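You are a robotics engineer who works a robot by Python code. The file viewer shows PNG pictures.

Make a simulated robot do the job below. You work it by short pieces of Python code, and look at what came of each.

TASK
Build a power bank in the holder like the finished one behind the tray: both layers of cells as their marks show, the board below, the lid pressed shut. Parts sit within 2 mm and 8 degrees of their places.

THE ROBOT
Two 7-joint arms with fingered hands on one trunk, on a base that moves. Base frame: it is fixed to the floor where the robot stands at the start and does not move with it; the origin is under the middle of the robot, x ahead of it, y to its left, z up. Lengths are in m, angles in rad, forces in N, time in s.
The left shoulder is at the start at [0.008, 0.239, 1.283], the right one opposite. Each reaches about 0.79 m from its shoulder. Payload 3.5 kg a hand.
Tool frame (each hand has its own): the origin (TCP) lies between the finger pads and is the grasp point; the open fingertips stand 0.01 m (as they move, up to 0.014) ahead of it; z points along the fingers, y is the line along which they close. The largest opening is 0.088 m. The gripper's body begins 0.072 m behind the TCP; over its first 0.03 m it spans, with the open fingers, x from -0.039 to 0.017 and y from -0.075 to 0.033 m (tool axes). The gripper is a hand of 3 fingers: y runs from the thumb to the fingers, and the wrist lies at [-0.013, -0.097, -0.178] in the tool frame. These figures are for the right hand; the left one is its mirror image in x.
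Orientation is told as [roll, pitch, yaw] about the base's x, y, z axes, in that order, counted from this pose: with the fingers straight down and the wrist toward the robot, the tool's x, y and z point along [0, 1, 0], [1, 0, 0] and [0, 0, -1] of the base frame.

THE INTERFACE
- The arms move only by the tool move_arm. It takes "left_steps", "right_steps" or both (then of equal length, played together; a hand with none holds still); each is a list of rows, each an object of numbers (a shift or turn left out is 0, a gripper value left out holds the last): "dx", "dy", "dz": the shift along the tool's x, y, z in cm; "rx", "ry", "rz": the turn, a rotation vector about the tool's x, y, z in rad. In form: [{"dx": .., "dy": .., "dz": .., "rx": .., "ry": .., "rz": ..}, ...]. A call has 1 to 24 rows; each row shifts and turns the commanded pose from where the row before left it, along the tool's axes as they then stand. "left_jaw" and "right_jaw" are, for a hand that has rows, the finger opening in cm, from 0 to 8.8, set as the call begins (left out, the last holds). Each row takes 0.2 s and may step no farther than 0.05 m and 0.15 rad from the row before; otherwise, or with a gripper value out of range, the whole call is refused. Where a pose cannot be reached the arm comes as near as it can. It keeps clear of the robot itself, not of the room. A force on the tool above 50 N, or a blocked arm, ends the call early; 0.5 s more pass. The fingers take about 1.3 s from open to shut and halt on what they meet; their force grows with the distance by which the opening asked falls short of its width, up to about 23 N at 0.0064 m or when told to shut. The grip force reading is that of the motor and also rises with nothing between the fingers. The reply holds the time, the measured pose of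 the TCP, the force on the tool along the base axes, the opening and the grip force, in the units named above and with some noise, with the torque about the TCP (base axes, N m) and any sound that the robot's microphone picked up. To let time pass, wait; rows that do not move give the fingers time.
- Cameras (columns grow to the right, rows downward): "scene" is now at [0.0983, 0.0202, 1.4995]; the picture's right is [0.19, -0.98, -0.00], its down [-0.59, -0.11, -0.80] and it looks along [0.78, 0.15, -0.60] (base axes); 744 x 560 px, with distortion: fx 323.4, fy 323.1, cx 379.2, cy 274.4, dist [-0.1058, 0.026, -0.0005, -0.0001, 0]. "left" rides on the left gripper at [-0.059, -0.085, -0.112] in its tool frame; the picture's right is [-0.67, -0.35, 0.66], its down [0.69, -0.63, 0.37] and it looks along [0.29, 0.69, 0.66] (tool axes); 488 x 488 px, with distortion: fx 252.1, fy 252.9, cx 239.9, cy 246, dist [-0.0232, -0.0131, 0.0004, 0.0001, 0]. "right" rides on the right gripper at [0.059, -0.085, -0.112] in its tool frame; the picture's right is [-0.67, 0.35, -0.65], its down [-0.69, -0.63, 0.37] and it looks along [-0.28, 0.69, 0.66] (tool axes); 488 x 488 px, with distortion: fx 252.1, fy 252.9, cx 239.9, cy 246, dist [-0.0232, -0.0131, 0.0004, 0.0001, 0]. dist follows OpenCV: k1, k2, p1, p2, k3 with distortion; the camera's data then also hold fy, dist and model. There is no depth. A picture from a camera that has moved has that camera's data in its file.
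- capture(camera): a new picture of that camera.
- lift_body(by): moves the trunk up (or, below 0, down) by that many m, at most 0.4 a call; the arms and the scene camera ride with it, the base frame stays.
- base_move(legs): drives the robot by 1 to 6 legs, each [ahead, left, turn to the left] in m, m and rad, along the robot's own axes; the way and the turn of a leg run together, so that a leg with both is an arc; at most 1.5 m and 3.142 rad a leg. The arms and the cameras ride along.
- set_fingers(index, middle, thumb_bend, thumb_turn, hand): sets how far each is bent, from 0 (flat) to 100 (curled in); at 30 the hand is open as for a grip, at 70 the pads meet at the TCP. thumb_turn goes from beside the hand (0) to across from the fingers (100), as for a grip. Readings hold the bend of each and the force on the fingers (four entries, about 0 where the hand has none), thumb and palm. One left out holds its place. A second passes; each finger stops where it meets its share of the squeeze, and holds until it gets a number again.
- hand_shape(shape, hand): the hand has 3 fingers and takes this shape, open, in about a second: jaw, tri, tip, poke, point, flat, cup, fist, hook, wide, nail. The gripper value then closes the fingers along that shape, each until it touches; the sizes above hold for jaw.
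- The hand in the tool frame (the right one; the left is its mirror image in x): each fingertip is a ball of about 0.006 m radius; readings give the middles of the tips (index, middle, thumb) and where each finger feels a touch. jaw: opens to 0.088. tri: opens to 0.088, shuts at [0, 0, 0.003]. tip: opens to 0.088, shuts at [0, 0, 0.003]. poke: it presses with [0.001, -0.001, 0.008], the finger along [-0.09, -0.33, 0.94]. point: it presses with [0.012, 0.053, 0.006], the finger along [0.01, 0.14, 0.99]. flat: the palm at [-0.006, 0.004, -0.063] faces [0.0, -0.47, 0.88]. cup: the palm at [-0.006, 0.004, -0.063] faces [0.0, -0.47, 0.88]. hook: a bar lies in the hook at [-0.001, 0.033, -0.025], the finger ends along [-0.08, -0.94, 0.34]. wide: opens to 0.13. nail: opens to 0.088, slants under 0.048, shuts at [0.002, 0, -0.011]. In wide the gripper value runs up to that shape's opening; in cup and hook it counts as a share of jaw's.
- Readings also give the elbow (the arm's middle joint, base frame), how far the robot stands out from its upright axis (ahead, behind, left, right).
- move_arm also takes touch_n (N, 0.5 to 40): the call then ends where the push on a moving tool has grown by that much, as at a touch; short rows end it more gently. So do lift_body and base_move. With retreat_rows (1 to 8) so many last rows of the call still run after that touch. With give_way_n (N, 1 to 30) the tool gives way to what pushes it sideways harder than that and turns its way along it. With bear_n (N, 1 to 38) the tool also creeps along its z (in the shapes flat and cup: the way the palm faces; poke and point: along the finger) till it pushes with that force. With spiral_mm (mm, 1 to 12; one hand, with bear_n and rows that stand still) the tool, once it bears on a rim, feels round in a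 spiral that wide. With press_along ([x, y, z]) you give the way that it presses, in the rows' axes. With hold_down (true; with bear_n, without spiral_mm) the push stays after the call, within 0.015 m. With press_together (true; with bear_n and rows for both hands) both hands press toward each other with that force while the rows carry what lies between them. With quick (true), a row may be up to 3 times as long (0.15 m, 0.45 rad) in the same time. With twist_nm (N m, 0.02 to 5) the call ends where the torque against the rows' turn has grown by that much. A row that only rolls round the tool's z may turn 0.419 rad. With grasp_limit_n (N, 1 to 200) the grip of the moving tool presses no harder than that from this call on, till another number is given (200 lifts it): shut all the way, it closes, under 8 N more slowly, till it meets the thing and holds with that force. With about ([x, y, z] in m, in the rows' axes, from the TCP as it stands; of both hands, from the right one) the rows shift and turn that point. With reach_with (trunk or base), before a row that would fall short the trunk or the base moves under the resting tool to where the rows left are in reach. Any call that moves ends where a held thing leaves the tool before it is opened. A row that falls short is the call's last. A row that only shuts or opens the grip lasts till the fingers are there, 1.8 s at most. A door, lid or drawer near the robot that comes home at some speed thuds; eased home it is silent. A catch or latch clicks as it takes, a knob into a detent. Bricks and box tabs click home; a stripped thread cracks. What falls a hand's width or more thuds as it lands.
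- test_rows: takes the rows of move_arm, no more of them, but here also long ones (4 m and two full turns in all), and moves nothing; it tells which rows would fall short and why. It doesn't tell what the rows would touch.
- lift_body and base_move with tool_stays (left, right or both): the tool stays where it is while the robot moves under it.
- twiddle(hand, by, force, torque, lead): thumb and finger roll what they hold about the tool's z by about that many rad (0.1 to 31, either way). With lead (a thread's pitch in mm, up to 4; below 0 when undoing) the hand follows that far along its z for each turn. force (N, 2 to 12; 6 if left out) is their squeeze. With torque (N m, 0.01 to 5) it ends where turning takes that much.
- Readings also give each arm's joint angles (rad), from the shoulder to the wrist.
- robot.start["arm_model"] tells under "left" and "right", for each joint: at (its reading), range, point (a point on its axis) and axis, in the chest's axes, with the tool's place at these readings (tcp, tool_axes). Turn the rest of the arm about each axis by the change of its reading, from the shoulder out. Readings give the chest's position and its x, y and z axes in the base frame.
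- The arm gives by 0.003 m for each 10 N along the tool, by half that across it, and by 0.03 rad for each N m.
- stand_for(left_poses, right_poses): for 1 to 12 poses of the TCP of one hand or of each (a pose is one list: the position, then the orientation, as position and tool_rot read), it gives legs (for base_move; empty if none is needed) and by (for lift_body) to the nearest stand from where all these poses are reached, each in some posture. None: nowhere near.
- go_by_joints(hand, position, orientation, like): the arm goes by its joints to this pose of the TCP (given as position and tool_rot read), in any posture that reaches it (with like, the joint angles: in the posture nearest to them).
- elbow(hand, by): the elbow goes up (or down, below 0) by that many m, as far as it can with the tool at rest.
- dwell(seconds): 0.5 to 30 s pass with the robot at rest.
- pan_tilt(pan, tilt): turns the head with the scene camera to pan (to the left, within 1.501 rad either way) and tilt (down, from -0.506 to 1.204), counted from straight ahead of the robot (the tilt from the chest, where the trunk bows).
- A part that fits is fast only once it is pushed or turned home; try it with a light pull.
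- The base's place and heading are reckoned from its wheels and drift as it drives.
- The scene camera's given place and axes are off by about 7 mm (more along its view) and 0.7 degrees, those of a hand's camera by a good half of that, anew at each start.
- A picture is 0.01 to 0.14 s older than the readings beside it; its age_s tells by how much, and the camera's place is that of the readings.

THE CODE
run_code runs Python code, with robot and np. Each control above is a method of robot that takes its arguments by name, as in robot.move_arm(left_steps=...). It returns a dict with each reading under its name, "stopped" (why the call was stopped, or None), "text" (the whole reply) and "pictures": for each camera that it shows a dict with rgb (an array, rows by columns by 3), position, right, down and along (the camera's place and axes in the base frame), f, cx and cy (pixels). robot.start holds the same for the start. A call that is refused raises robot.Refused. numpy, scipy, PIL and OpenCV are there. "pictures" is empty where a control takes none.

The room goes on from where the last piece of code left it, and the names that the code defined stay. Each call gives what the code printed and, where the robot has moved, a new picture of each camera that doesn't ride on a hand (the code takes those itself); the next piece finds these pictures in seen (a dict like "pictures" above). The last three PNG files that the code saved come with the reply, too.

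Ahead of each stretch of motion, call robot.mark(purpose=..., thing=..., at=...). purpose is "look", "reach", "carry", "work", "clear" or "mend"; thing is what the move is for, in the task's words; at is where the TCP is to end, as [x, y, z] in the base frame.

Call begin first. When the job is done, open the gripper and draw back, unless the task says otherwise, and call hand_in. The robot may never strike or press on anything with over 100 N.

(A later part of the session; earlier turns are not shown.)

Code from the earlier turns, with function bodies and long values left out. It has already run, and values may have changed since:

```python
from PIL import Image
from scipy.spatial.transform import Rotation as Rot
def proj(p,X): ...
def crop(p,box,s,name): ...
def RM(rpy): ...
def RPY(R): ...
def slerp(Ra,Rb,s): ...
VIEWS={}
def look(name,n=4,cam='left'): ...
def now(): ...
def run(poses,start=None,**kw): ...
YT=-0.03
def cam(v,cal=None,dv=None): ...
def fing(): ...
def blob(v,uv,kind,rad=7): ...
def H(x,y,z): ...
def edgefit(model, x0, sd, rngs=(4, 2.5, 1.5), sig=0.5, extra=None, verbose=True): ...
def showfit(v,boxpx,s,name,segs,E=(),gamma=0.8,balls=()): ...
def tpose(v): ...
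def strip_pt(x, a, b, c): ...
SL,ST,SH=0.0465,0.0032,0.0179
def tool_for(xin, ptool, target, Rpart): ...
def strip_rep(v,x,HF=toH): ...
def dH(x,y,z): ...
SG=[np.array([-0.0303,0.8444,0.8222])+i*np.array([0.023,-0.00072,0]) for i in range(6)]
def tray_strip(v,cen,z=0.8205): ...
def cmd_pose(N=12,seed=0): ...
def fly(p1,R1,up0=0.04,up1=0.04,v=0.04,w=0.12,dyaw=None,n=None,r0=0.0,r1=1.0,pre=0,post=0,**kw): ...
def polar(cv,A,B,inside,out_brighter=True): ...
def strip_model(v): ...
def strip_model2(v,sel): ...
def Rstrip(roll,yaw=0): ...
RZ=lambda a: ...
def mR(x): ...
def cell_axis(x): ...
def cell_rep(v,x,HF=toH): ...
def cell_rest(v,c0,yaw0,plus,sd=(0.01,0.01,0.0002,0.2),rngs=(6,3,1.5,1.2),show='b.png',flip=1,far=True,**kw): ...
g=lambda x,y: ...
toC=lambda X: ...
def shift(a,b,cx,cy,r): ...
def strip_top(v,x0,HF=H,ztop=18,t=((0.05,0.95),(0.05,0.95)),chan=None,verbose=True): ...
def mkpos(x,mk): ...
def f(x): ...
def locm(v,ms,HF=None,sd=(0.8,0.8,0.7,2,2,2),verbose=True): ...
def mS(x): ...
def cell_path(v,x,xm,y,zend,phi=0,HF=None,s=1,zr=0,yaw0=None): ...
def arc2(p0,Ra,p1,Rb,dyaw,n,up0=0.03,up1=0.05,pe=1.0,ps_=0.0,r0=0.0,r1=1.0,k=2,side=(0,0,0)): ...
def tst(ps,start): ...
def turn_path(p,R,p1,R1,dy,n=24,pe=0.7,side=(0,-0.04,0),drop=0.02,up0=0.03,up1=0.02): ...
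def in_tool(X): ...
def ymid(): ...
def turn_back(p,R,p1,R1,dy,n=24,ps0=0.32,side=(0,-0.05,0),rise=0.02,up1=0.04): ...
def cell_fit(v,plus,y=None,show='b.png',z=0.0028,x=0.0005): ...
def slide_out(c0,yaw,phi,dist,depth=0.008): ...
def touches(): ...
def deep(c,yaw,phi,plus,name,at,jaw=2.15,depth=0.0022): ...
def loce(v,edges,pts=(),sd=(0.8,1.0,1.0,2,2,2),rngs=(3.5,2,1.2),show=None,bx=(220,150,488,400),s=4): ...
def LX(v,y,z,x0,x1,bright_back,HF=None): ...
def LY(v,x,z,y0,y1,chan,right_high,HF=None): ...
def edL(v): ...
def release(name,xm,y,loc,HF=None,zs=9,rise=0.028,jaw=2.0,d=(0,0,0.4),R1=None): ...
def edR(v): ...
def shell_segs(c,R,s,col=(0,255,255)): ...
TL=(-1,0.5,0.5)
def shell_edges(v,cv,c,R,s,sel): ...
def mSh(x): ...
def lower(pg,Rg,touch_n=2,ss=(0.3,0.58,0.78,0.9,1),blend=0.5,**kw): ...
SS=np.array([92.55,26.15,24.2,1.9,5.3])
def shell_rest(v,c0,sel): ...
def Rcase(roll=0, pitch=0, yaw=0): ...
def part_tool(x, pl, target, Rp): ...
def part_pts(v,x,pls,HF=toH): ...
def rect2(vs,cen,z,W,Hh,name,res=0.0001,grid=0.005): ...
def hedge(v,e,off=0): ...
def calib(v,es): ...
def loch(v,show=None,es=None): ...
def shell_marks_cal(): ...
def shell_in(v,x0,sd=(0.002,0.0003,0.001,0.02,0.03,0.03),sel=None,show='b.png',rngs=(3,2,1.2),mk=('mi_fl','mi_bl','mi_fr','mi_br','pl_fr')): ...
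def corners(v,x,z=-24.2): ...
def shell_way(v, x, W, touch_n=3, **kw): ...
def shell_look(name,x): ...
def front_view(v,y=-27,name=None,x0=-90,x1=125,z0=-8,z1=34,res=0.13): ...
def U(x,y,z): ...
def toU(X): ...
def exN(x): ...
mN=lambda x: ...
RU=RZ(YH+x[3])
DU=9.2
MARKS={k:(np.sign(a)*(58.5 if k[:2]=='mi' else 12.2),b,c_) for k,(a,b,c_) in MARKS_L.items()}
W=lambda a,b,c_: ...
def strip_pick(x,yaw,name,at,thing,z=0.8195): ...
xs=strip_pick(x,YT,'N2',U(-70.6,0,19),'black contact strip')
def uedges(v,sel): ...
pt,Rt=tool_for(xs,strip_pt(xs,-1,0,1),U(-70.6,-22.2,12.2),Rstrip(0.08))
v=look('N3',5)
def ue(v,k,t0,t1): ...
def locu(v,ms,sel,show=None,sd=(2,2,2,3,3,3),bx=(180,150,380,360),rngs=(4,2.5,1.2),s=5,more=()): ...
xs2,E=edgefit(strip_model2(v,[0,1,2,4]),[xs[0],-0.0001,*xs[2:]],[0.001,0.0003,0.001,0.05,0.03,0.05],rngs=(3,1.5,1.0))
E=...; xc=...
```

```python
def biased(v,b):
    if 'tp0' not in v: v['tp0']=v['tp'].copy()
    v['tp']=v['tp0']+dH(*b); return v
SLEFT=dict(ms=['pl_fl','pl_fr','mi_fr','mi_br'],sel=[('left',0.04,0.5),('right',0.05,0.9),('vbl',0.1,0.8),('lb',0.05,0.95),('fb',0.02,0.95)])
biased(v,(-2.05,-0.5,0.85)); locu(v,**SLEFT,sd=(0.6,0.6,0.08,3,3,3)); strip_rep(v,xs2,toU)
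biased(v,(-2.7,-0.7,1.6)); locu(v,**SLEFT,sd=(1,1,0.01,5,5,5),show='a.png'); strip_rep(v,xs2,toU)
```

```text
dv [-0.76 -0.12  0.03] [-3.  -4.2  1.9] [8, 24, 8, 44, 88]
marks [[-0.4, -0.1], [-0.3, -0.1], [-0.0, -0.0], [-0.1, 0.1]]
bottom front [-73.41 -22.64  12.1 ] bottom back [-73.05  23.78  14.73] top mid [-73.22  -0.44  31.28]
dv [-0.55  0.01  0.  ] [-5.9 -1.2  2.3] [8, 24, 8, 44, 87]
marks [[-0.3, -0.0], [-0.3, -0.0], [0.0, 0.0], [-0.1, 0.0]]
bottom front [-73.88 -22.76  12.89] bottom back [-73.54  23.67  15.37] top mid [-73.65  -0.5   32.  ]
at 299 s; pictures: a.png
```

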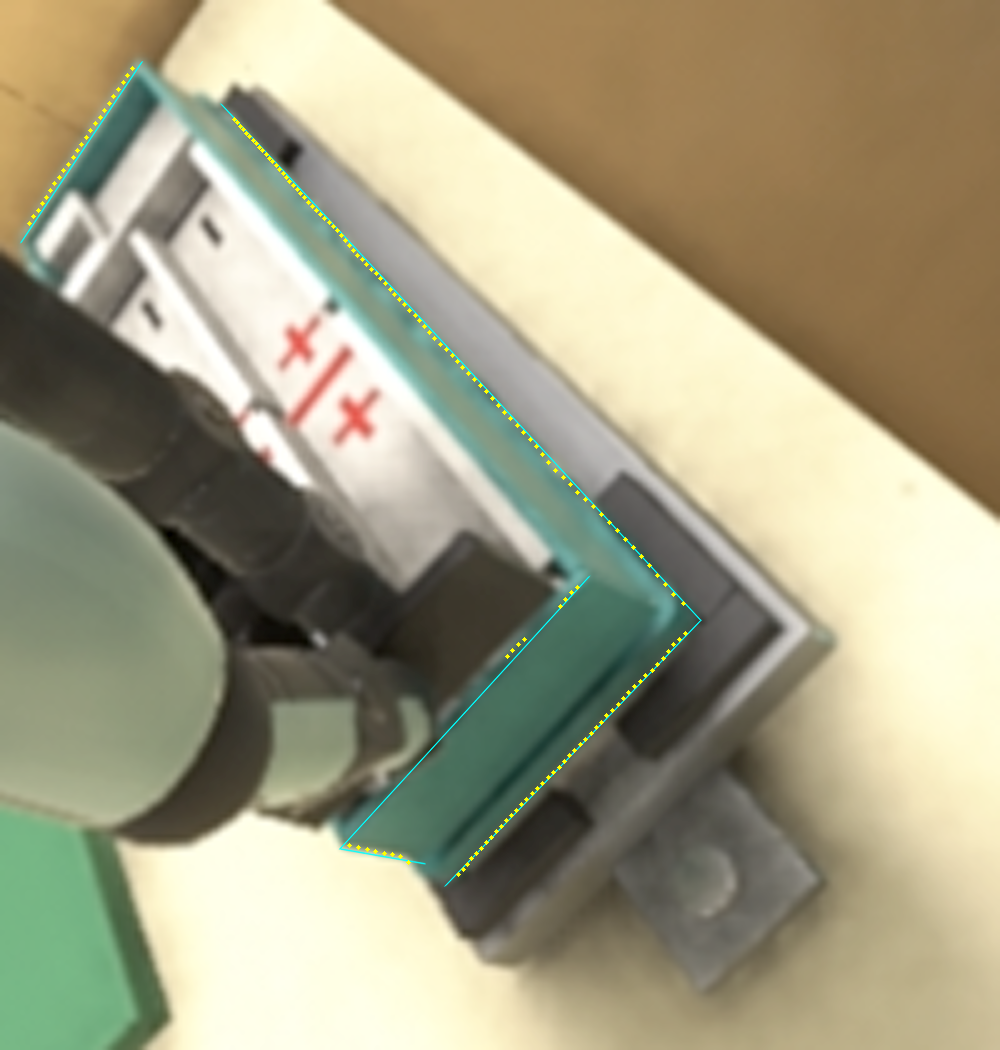

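```python
def strip_way(v,xs,W,touch_n=2.5,**kw):
    # rows: (end -1 front / +1 back, x, y, z of that bottom corner, roll, yaw)
    ps=[tool_for(xs,strip_pt(xs,w[0],0,1),U(*w[1:4]),Rstrip(w[4],w[5] if len(w)>5 else 0)) for w in W]
    run(ps,tpose(v),touch_n=touch_n,**kw); fing()
def strip_look(name,xs,cfg,b,sel=[0,1,2,4],bx=(235,240,335,340),sd=(1,1,0.5,4,4,4)):
    v=biased(look(name,5),b); locu(v,**cfg,sd=sd)
    x,E=edgefit(strip_model2(v,sel),xs,[0.001,0.0002,0.001,0.05,0.03,0.05],rngs=(3,1.5,1.0)); strip_rep(v,x,toU)
    showfit(v,np.array(bx),9,'a.png',[(e[2],e[3]) for e in strip_model(v)(x)],E); crop(v,bx,9,'b.png'); return v,x
strip_way(v,xs2,[(-1,-72.3,-22.4,12.0,0.075,0),(-1,-71.2,-22.2,10.5,0.08,0)])
v,xs3=strip_look('N4',xs2,SLEFT,(-2.9,-0.7,1.6))
```

```text
t 299.7 stop: None p [0.3071 0.6468 0.8598] rpy [ 0.0949  0.0134 -0.1452] F [0.0, 0.4, 0.1] M [-0.02, 0.0, -0.01] w 0.0002 g 10.4 elb [-0.0671, 0.65, 0.9649]
   > left_touch: [[-0.0042, 0.0019, 0.0031], [0.0087, 0.0026, 0.0035], [0.0001, -0.0018, 0.0033]]
tips [[-0.0039, 0.0066, 0.003], [0.0092, 0.0065, 0.0031], [0.0, -0.0063, 0.002]] ff [6.1, 2.7, 0.0, 0.1, 8.7, 0.1] q [0.377, 0.792, -0.452, 2.178, 1.286, -1.491, 0.316]
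dv [-0.8   1.68  0.4 ] [-3.4  3.7  3.4] [2, 24, 8, 44, 89]
marks [[-0.2, 0.0], [-0.2, 0.1], [-0.1, 0.0], [0.0, 0.0]]
fit [ 0.0003 -0.0001 -0.0006 -0.0047 -0.0178 -0.0642] sd [0.0002 0.0002 0.0004 0.0089 0.0134 0.0105] rms 0.28 [11, 9, 21, 2]
bottom front [-71.55 -22.74  10.8 ] bottom back [-71.74  23.64  14.23] top mid [-71.52  -0.87  30.37]
at 300 s; pictures: scene, a.png, b.png
```

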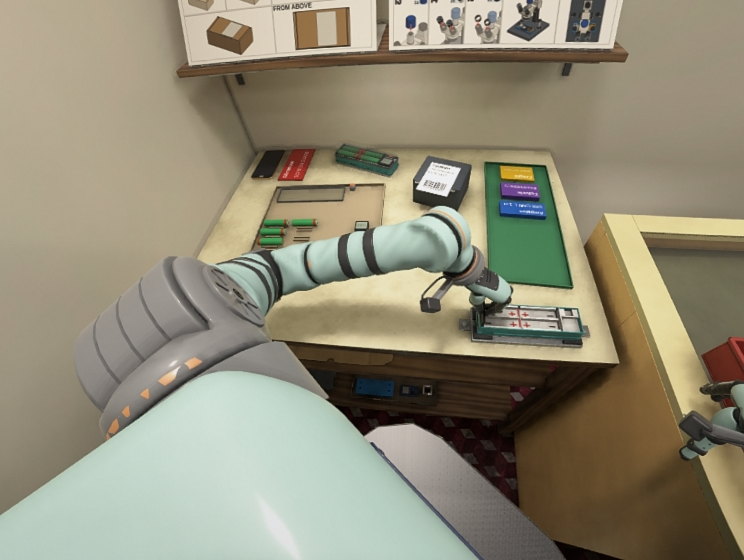

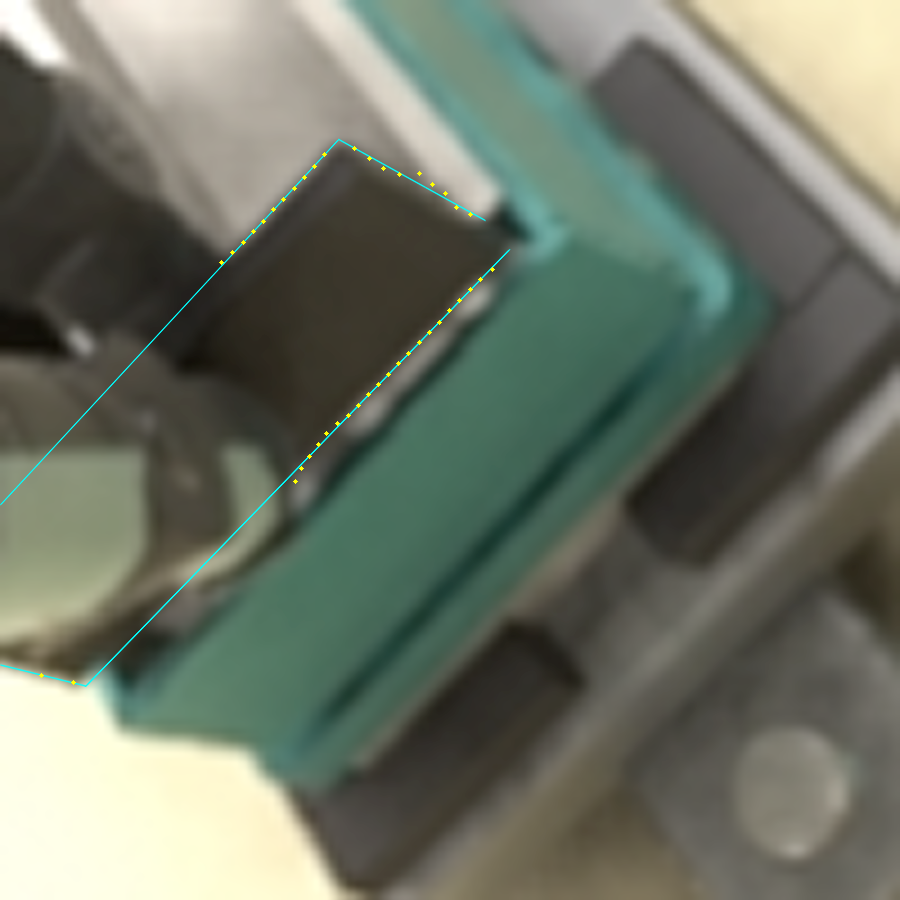

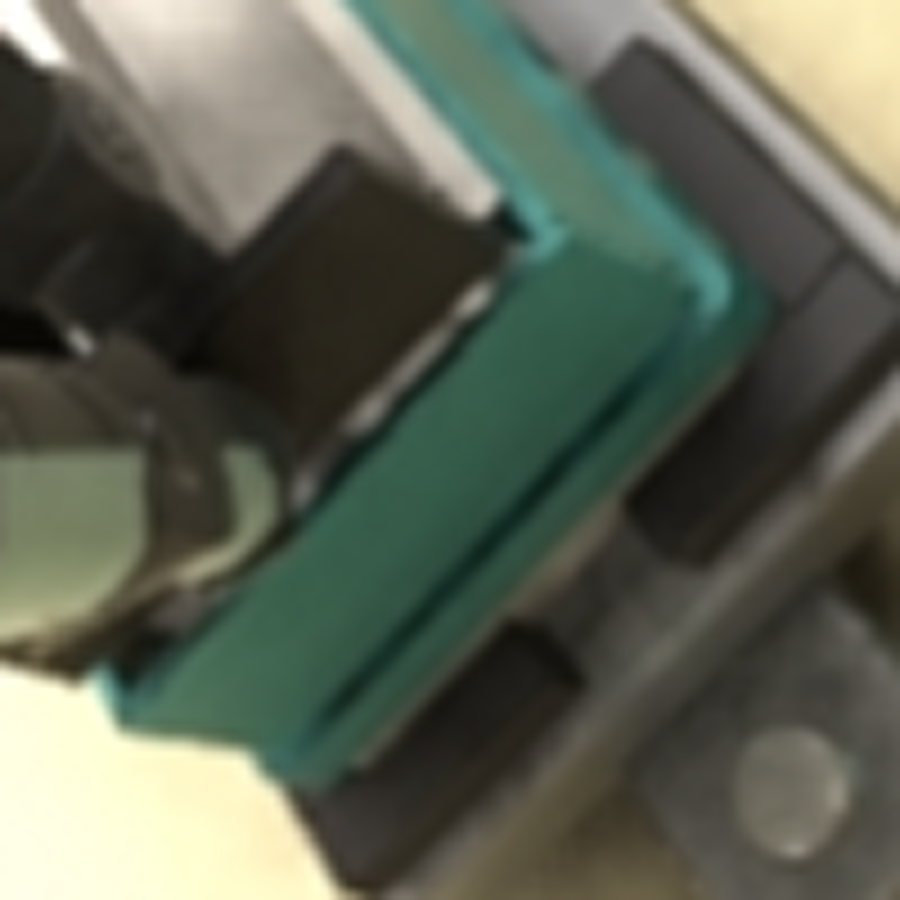

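```python
strip_way(v,xs3,[(-1,-70.9,-22.3,9.7,0.08),(-1,-70.4,-22.3,8.5,0.08),(-1,-70.3,-22.6,7.2,0.08),(1,-70.4,22.9,9.9,0.075),(1,-70.4,22.8,8.6,0.055),(1,-70.4,22.9,7.2,0.03),(1,-70.5,23.1,5.6,0.005),(1,-70.6,23.25,3.6,0),(1,-70.6,23.25,1.6,0)])
v,xs4=strip_look('N5',xs3,SLEFT,(-3.2,0,1.8),sel=[0,1])
```

```text
t 301.9 stop: stopped in row 9 (left hand): the force on the tool changed by as much as was asked; the commanded pose now lies on the row's line, as far along as the tool got p [0.3077 0.6482 0.8546] rpy [ 0.029  -0.0027 -0.1456] F [-1.3, -1.1, 1.2] M [0.03, 0.0, 0.01] w 0.0002 g 9.6 elb [-0.0667, 0.6477, 0.9663]
   > left_touch: [[-0.0039, 0.0025, 0.0027], [0.0093, 0.0021, 0.003], [-0.0002, -0.001, 0.0031]]
   > stopped in row 9 (left hand): the force on the tool changed by as much as was asked; the commanded pose now lies on the row's line, as far along as the tool got
tips [[-0.0039, 0.0066, 0.003], [0.0092, 0.0065, 0.0031], [0.0, -0.0063, 0.002]] ff [5.6, 2.8, 0.1, 0.0, 9.4, 0.0] q [0.367, 0.78, -0.429, 2.133, 1.349, -1.463, 0.272]
dv [ 0.15 -0.19  0.25] [-2.8  5.8  2.2] [5, 25, 8, 45, 89]
marks [[-0.1, 0.0], [-0.1, -0.0], [-0.0, 0.0], [-0.0, 0.0]]
fit [-0.0002 -0.0001 -0.0007 -0.0058 -0.0011  0.0318] sd [0.0003 0.0002 0.0006 0.0466 0.0272 0.036 ] rms 0.44 [11, 9]
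bottom front [-72.47 -23.67   6.84] bottom back [-68.18  22.62   7.97] top mid [-70.41  -0.96  25.3 ]
at 302 s; pictures: scene, a.png, b.png
```

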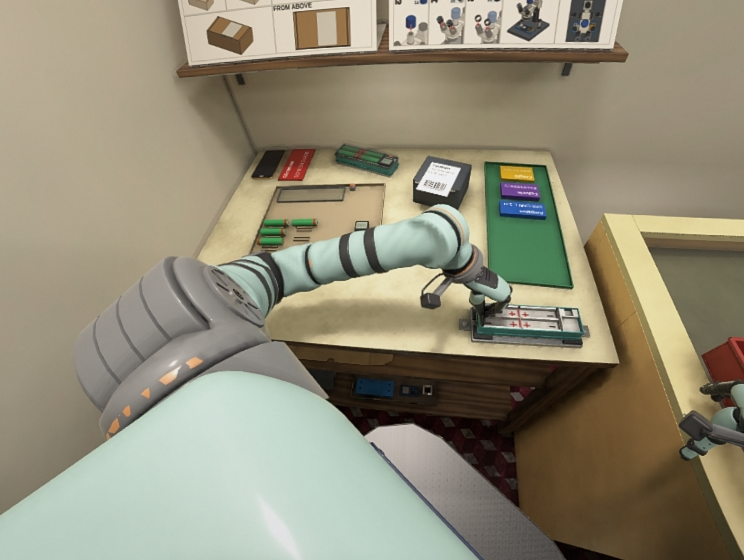

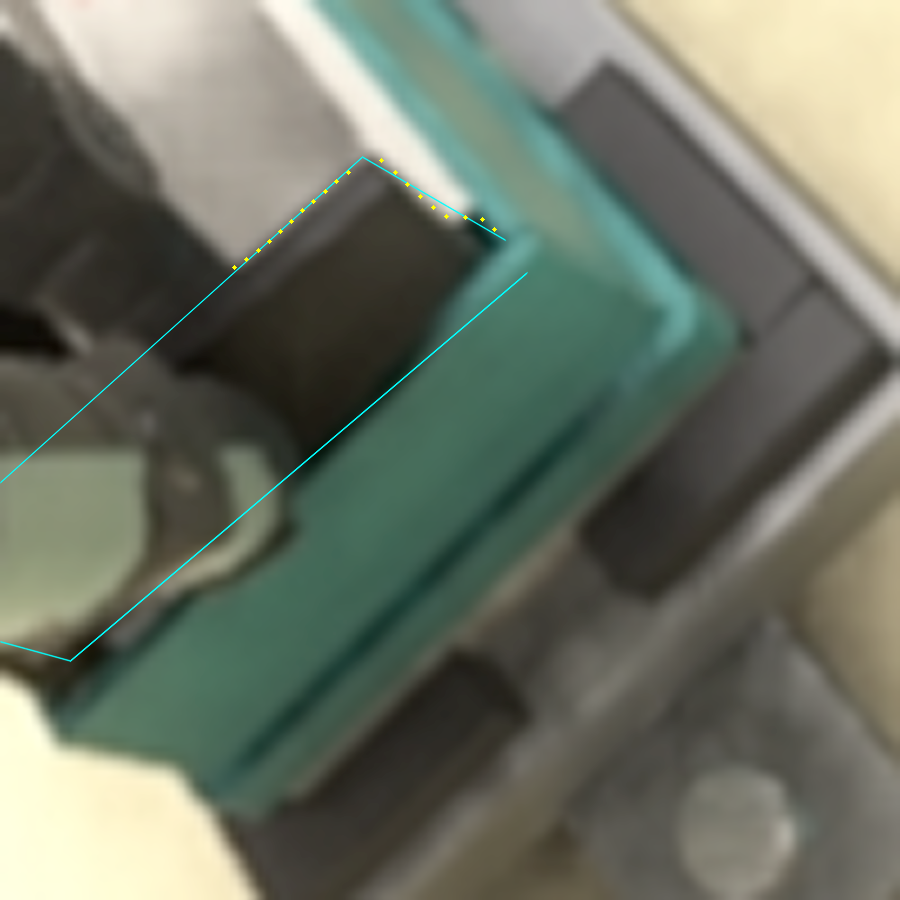

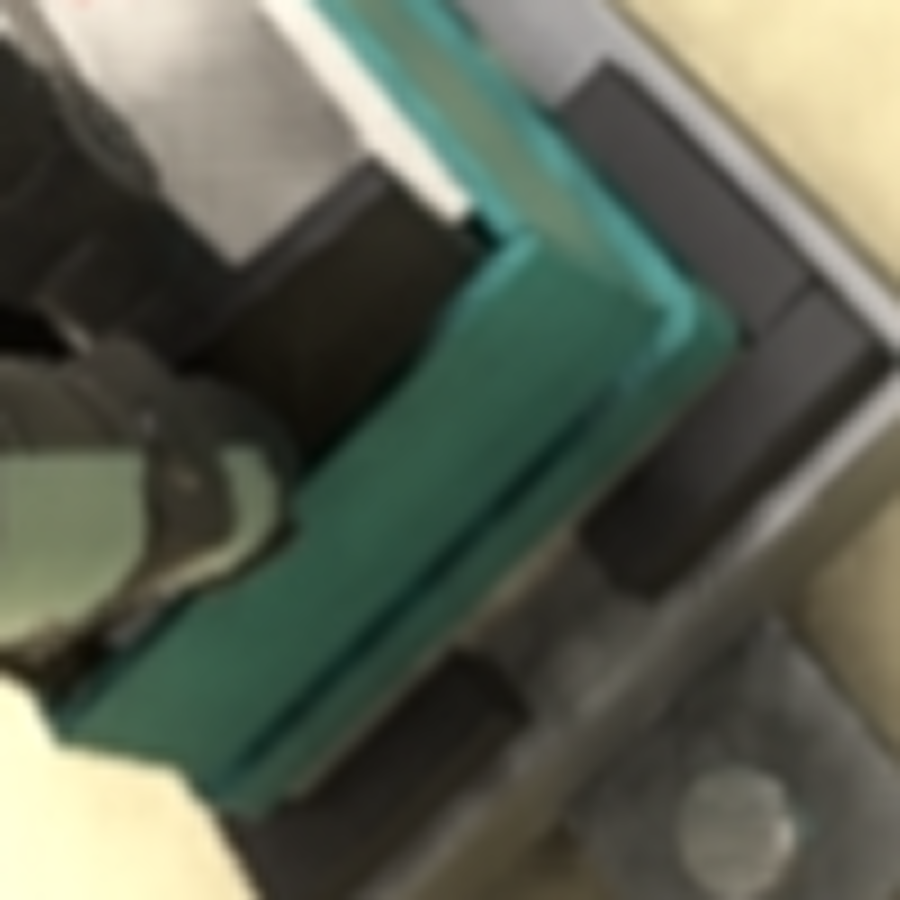

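```python
v=VIEWS['N5']
xt,E=edgefit(strip_model2(v,[0,1,4]),[xs3[0],xs3[1],xs3[2],xs3[3],0.05,xs3[5]],[0.0005,0.0002,0.0005,0.02,0.06,0.015],rngs=(3,1.5,1.0)); strip_rep(v,xt,toU)
segs=[(e[2],e[3]) for e in strip_model(v)(xt)]+[(U(-73,-24,9.2),U(-73,24,9.2)),(U(-73,24,9.2),U(-60,24,9.2)),(U(-75.15,26.15,9.2),U(-60,26.15,9.2)),(U(-75.15,26.15,9.2),U(-75.15,0,9.2))]
a=showfit(v,np.array((220,285,275,335)),14,None,segs,E,gamma=0.5); b=showfit(v,np.array((220,285,275,335)),14,None,[],(),gamma=0.5)
Image.fromarray(np.hstack([a,b])).save('a.png')
w=VIEWS['N4']; a=showfit(w,np.array((220,285,275,335)),14,None,[(e[2],e[3]) for e in strip_model(w)(xs3)]+segs[5:],(),gamma=0.5); b=showfit(w,np.array((220,285,275,335)),14,None,[],(),gamma=0.5)
Image.fromarray(np.hstack([a,b])).save('b.png')
pc,Rc,e=cmd_pose(); p,R=now(); print((pc-p)*1000, Rot.from_matrix(Rc@R.T).as_rotvec())
```

```text
fit [-0.0003 -0.0001 -0.0008 -0.0037  0.1313 -0.0651] sd [0.0002 0.0002 0.0004 0.0192 0.0211 0.0109] rms 0.27 [11, 8, 2]
bottom front [-70.15 -21.29   4.04] bottom back [-70.38  24.64  11.29] top mid [-70.38  -1.12  25.35]
[-0.4113 -0.062  -0.4137] [-0.0054  0.0002 -0.001 ]
at 302 s; pictures: scene, a.png, b.png
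```

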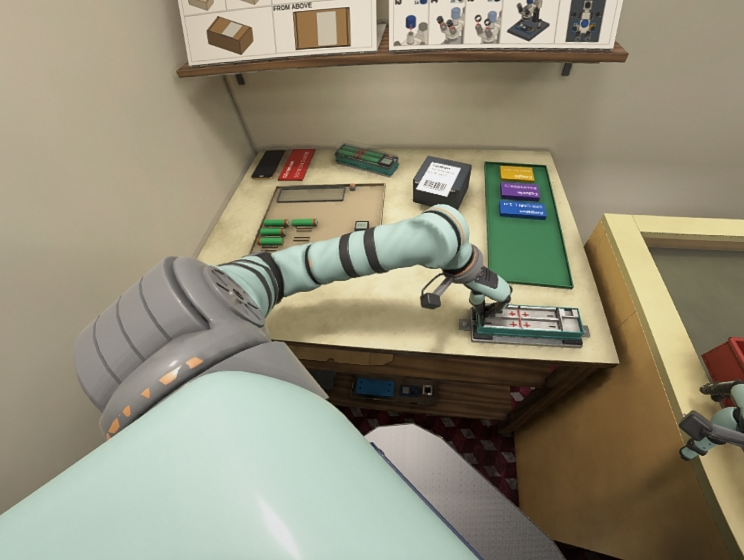

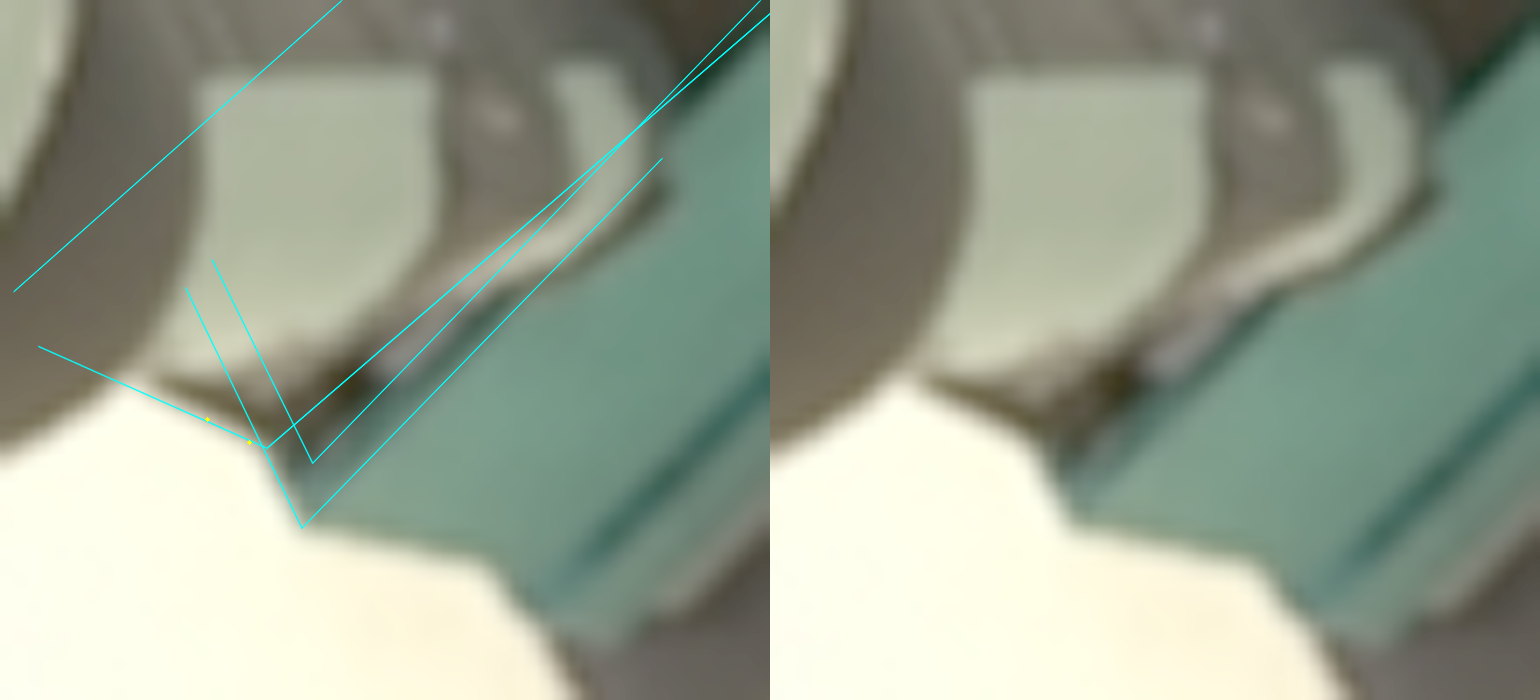

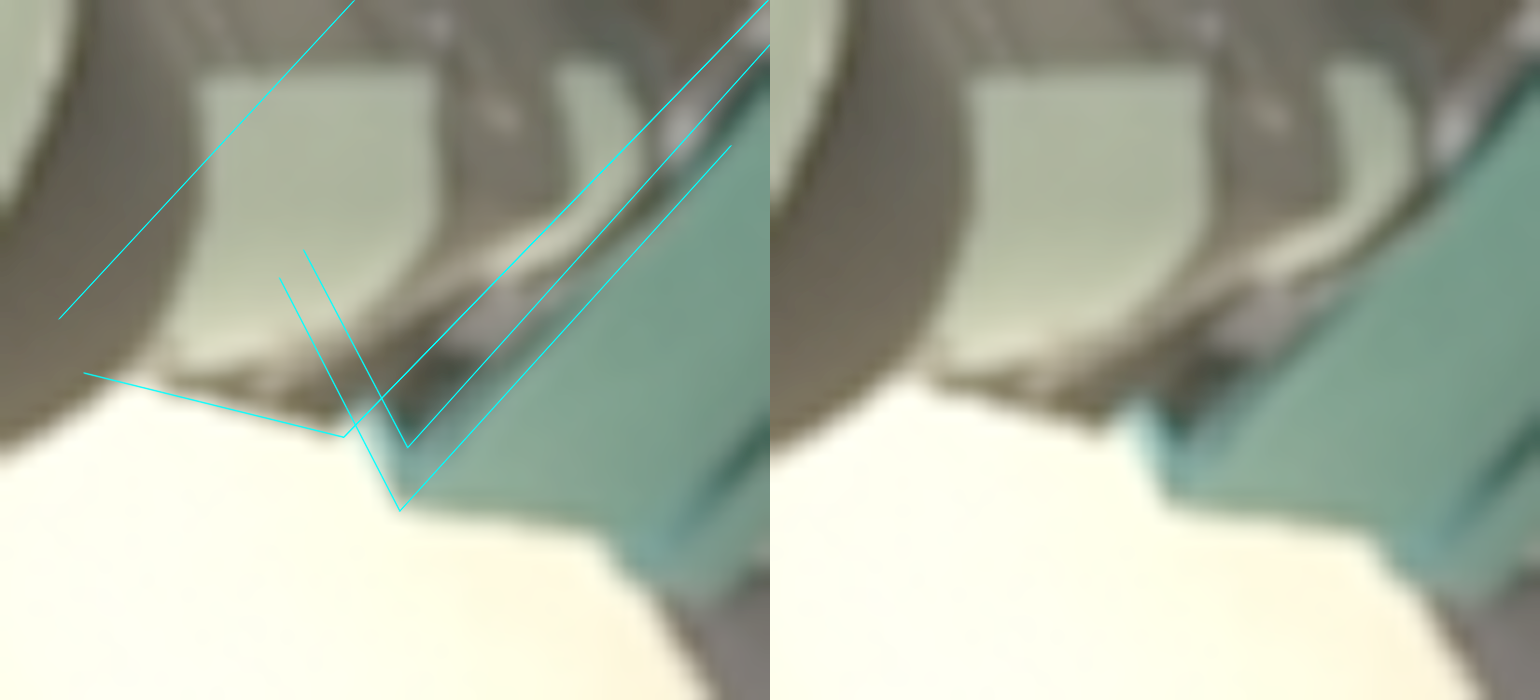

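```python
v=biased(VIEWS['N5'],(-2.05,0.5,0.45)); locu(v,**SLEFT,sd=(1,1,0.01,6,6,6)); strip_rep(v,xt,toU)
strip_way(v,xt,[(1,-70.4,24.6,10.5,0.14),(1,-71.1,23.0,10.4,0.11),(1,-71.2,22.4,10.0,0.09),(1,-71.2,22.4,8.6,0.065),(1,-71.1,22.6,7.2,0.04),(1,-70.9,22.9,5.6,0.015),(1,-70.7,23.2,3.6,0),(1,-70.7,23.25,1.6,0)],touch_n=3.5)
v,xs5=strip_look('N6',xt,SLEFT,(-2.05,0.5,0.45),sel=[0,1],sd=(1,1,0.1,6,6,6))
```

```text
dv [-0.17 -0.2   0.  ] [-11.   -1.1   1.6] [5, 25, 8, 46, 89]
marks [[-0.3, -0.0], [-0.2, -0.1], [0.0, 0.0], [-0.1, 0.0]]
bottom front [-69.17 -20.96   2.6 ] bottom back [-69.43  25.03   9.5 ] top mid [-69.55  -0.62  23.75]
t 303.8 stop: None p [0.3068 0.6499 0.8497] rpy [-0.1243  0.0003 -0.1457] F [1.1, 0.3, 1.1] M [0.04, -0.02, 0.0] w 0.0002 g 10.2 elb [-0.0639, 0.6544, 0.9705]
   > left_touch: [[-0.003, 0.0036, 0.0037], [0.0089, 0.002, 0.0031], [-0.0002, -0.0019, 0.0024]]
tips [[-0.0039, 0.0066, 0.003], [0.0092, 0.0065, 0.0031], [0.0, -0.0063, 0.002]] ff [8.0, 2.7, 0.0, 0.1, 8.6, 0.0] q [0.393, 0.798, -0.415, 2.033, 1.536, -1.447, 0.234]
dv [ 0.32 -0.4   0.05] [-5.  -3.2  0.2] [16, 25, 8, 48, 89]
marks [[-0.2, -0.2], [-0.1, -0.2], [0.1, -0.0], [-0.0, -0.0]]
fit [-0.0001 -0.0001 -0.0011 -0.0392  0.0452 -0.0388] sd [0.0002 0.0002 0.0006 0.0662 0.0337 0.0329] rms 0.27 [11, 9]
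bottom front [-69.93 -23.43   3.36] bottom back [-68.86  22.89  -0.56] top mid [-70.05   1.25  19.22]
at 304 s; pictures: scene, a.png, b.png
```

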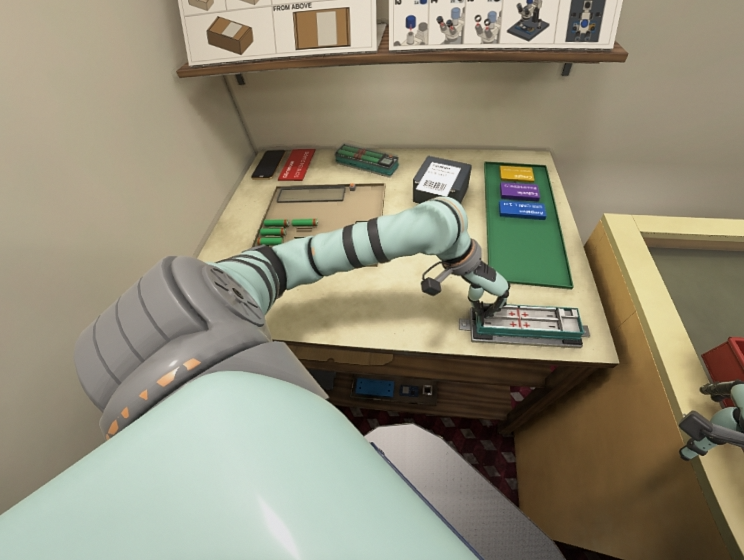

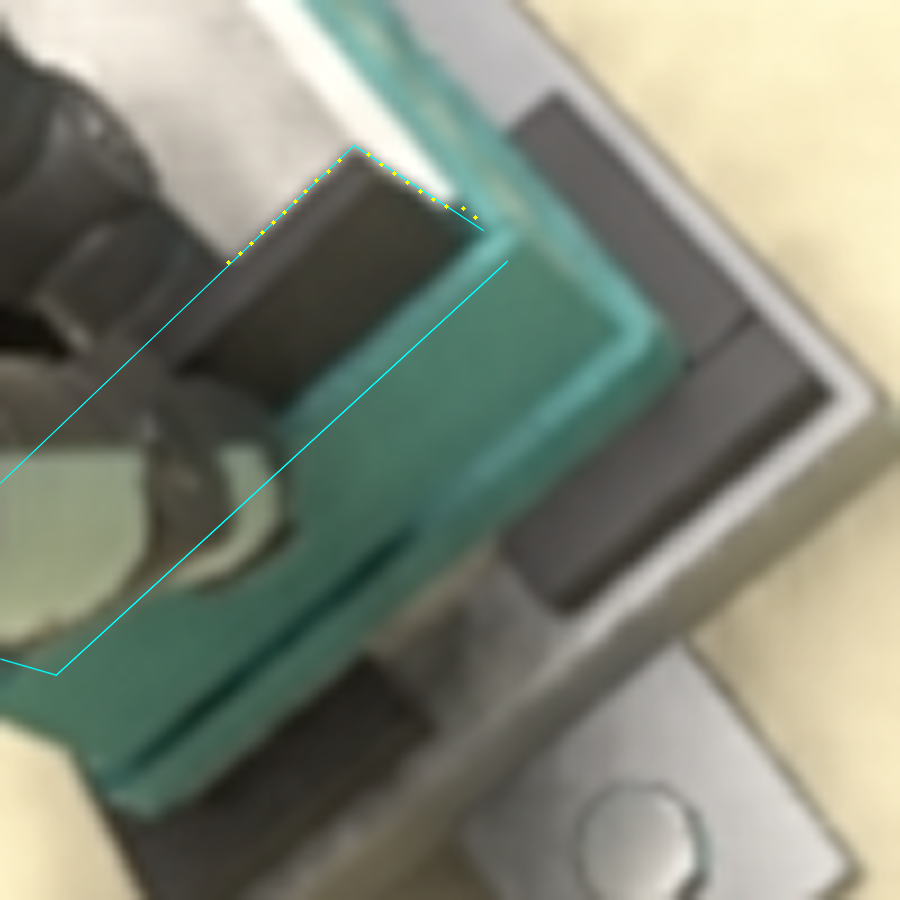

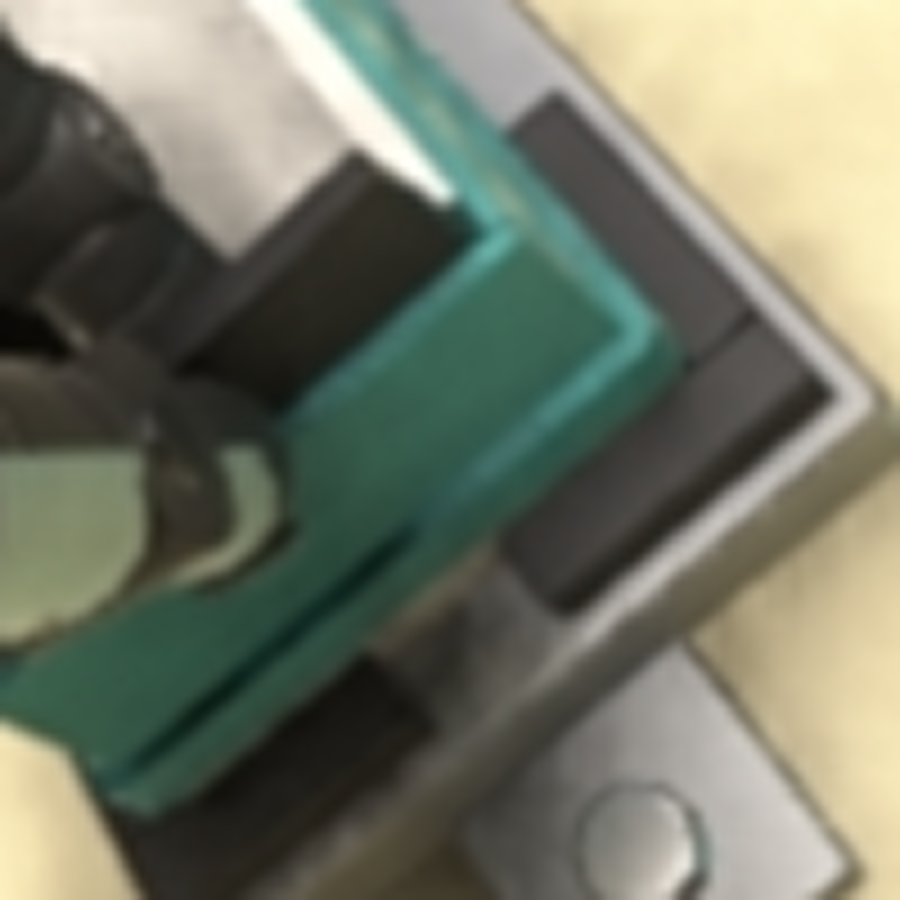

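```python
strip_way(v,xs5,[(1,-70.0,23.1,-0.4,-0.05,-0.015),(1,-70.0,23.25,-0.2,-0.015,-0.015)],touch_n=3)
def strip_release(name,cfg,b,R1=None):
    p,R=now(); R1=R if R1 is None else R1
    robot.mark(purpose='clear',thing='contact strip',at=(p+[0,0,0.026]).round(4).tolist())
    q=p+[0,0,0.0005]
    run([(q,R)]*2+[(q+[0,0,0.026*s],slerp(R,R1,s*s)) for s in(0.12,0.45,0.8,1)],(p,R),left_jaw=0.9)
    v=biased(look(name,5),b); locu(v,**cfg,sd=(1,1,0.3,6,6,6)); return v
def sbox(xc):
    W=lambda a,b,c_:U(xc+b*1.6,a*23.25,17.9*(1-c_)+c_*9.2)
    return [(W(-1,1,0),W(1,1,0)),(W(-1,-1,0),W(1,-1,0)),(W(-1,1,0),W(-1,1,1)),(W(-1,-1,0),W(-1,-1,1)),(W(1,-1,0),W(1,-1,1)),(W(-1,-1,1),W(1,-1,1))]
v=strip_release('N7',SLEFT,(-2.0,0.2,0.5),RM([0,0,-0.1]))
showfit(v,np.array((235,240,355,360)),8,'a.png',sbox(-70.6)); crop(v,(235,240,355,360),8,'b.png')
```

```text
t 304.8 stop: stopped in row 2 (left hand): the force on the tool changed by as much as was asked; the commanded pose now lies on the row's line, as far along as the tool got p [0.3071 0.6498 0.85  ] rpy [-0.104   0.0325 -0.1458] F [1.4, 0.7, 1.5] M [-0.01, -0.03, 0.02] w 0.0002 g 9.8 elb [-0.0605, 0.659, 0.9758]
   > left_touch: [[-0.0033, 0.0024, 0.0038], [0.0088, 0.0017, 0.0034], [0.0003, -0.0017, 0.0019]]
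   > stopped in row 2 (left hand): the force on the tool changed by as much as was asked; the commanded pose now lies on the row's line, as far along as the tool got
tips [[-0.0044, 0.0049, 0.0032], [0.0084, 0.0052, 0.003], [0.0, -0.0063, 0.002]] ff [7.8, 2.9, 0.0, 0.1, 9.0, 0.1] q [0.417, 0.805, -0.442, 2.042, 1.515, -1.473, 0.274]
t 307.8 stop: None p [0.3063 0.6508 0.8758] rpy [ 0.0077  0.0034 -0.0937] F [0.5, 0.9, -0.5] M [0.01, -0.03, 0.01] w 0.0085 g 0.1 elb [-0.0678, 0.6629, 0.9806]
dv [-0.38 -0.98  0.18] [-4.2  2.8  1.8] [5, 24, 7, 42, 90]
marks [[-0.1, -0.0], [-0.1, -0.0], [0.0, 0.1], [-0.1, -0.1]]
at 308 s; pictures: scene, a.png, b.png
```

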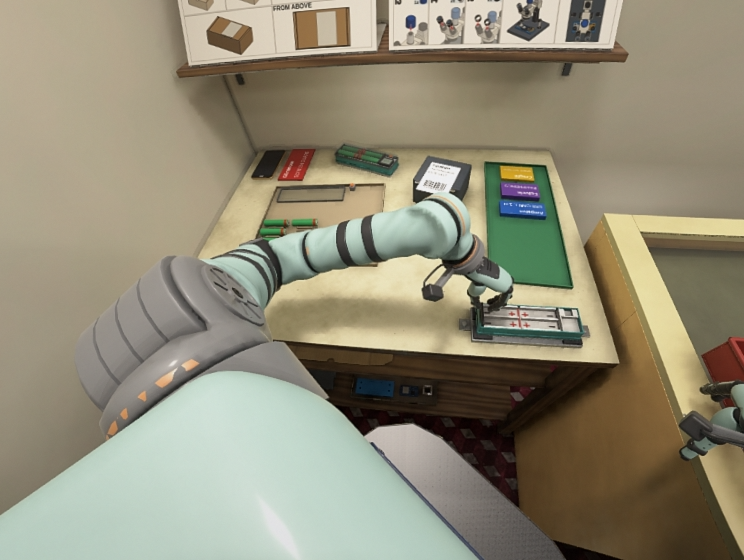

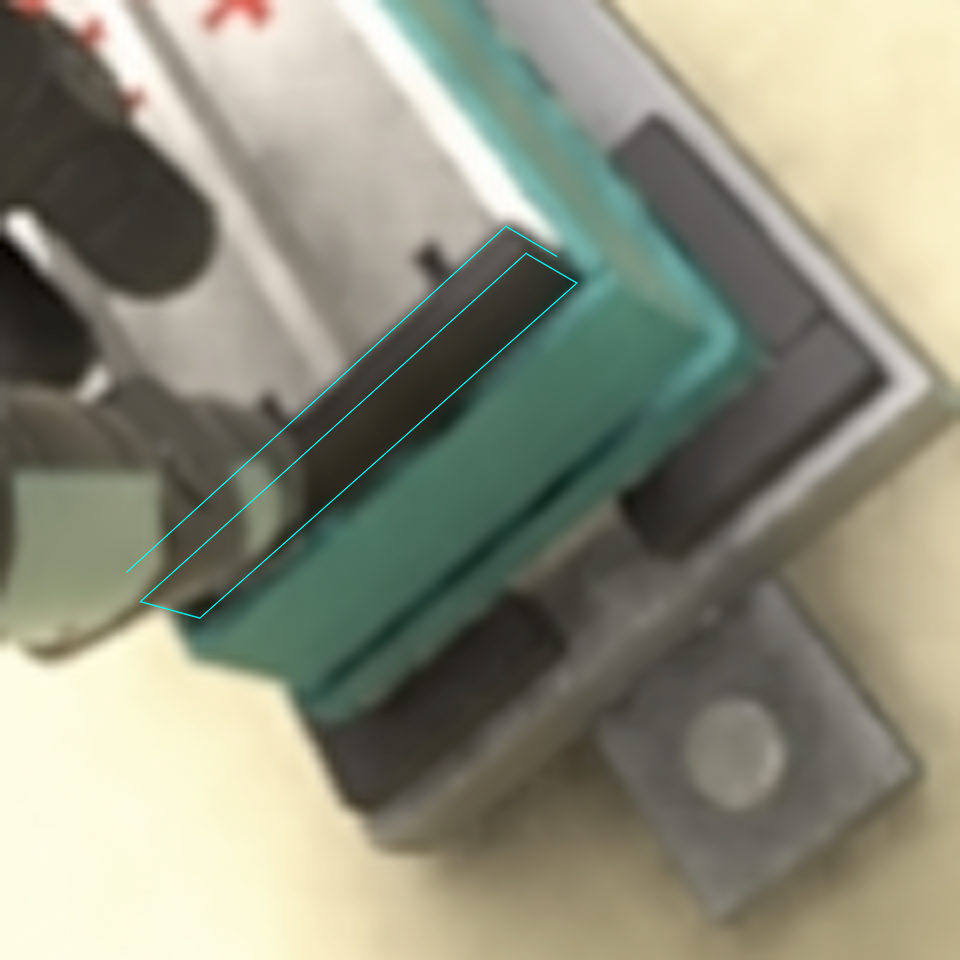

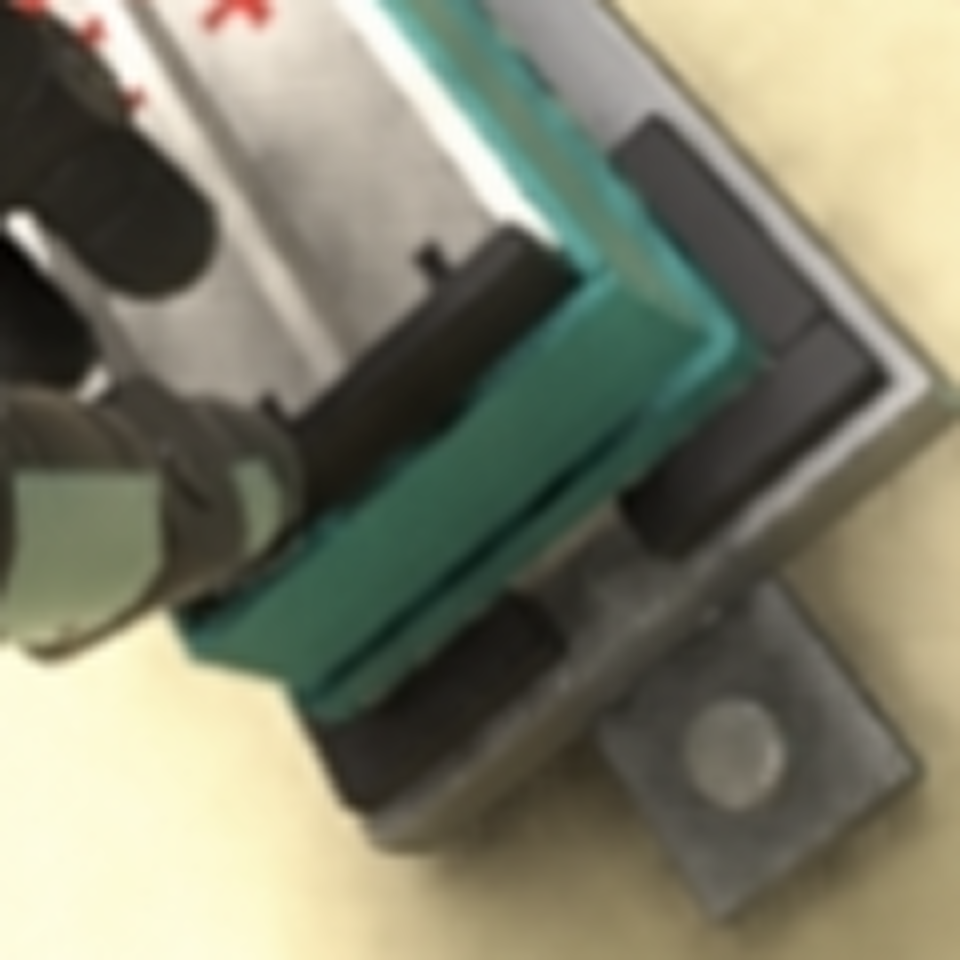

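```python
def tray_show(v,x,E,rev=False,bx=(200,200,400,400)):
    Rz=RZ(x[3]+(np.pi if rev else 0)); W=lambda a,b,c_:x[:3]+Rz@np.array([b*ST/2,a*SL/2,-c_*SH])
    showfit(v,np.array(bx),5,'a.png',[(W(-1,1,0),W(1,1,0)),(W(-1,-1,0),W(1,-1,0)),(W(-1,1,0),W(-1,1,1)),(W(-1,-1,1),W(1,-1,1)),(W(-1,-1,0),W(-1,-1,1)),(W(1,-1,0),W(1,-1,1))],E)
p1=np.array([SG[4][0]+0.0005,SG[4][1]-0.0003,0.834]); R1=RM([0,0,YT])
robot.mark(purpose='reach',thing='red contact strip',at=[round(float(p1[0]),4),round(float(p1[1]),4),0.8195])
fly(p1,R1,up0=0.02,up1=0.045,left_jaw=1.0)
v=look('N8',4); x,E=tray_strip(v,SG[4][:2]+[0,0.0008]); tray_show(v,x,E); print(x[:3]-SG[4])
```

```text
t 311.0 stop: None p [0.0599 0.8436 0.8333] rpy [-0.0017  0.0038 -0.0308] F [0.1, -0.1, 0.4] M [0.0, 0.0, 0.03] w 0.0085 g 0.1 elb [-0.1934, 0.6162, 1.0319]
fit [ 0.0619  0.8436  0.8205 -0.0299] sd [0.0001 0.0001 0.0001 0.0048] rms 0.15 [16, 8, 5]
[ 0.0002  0.0021 -0.0017]
at 311 s; pictures: scene, a.png
```

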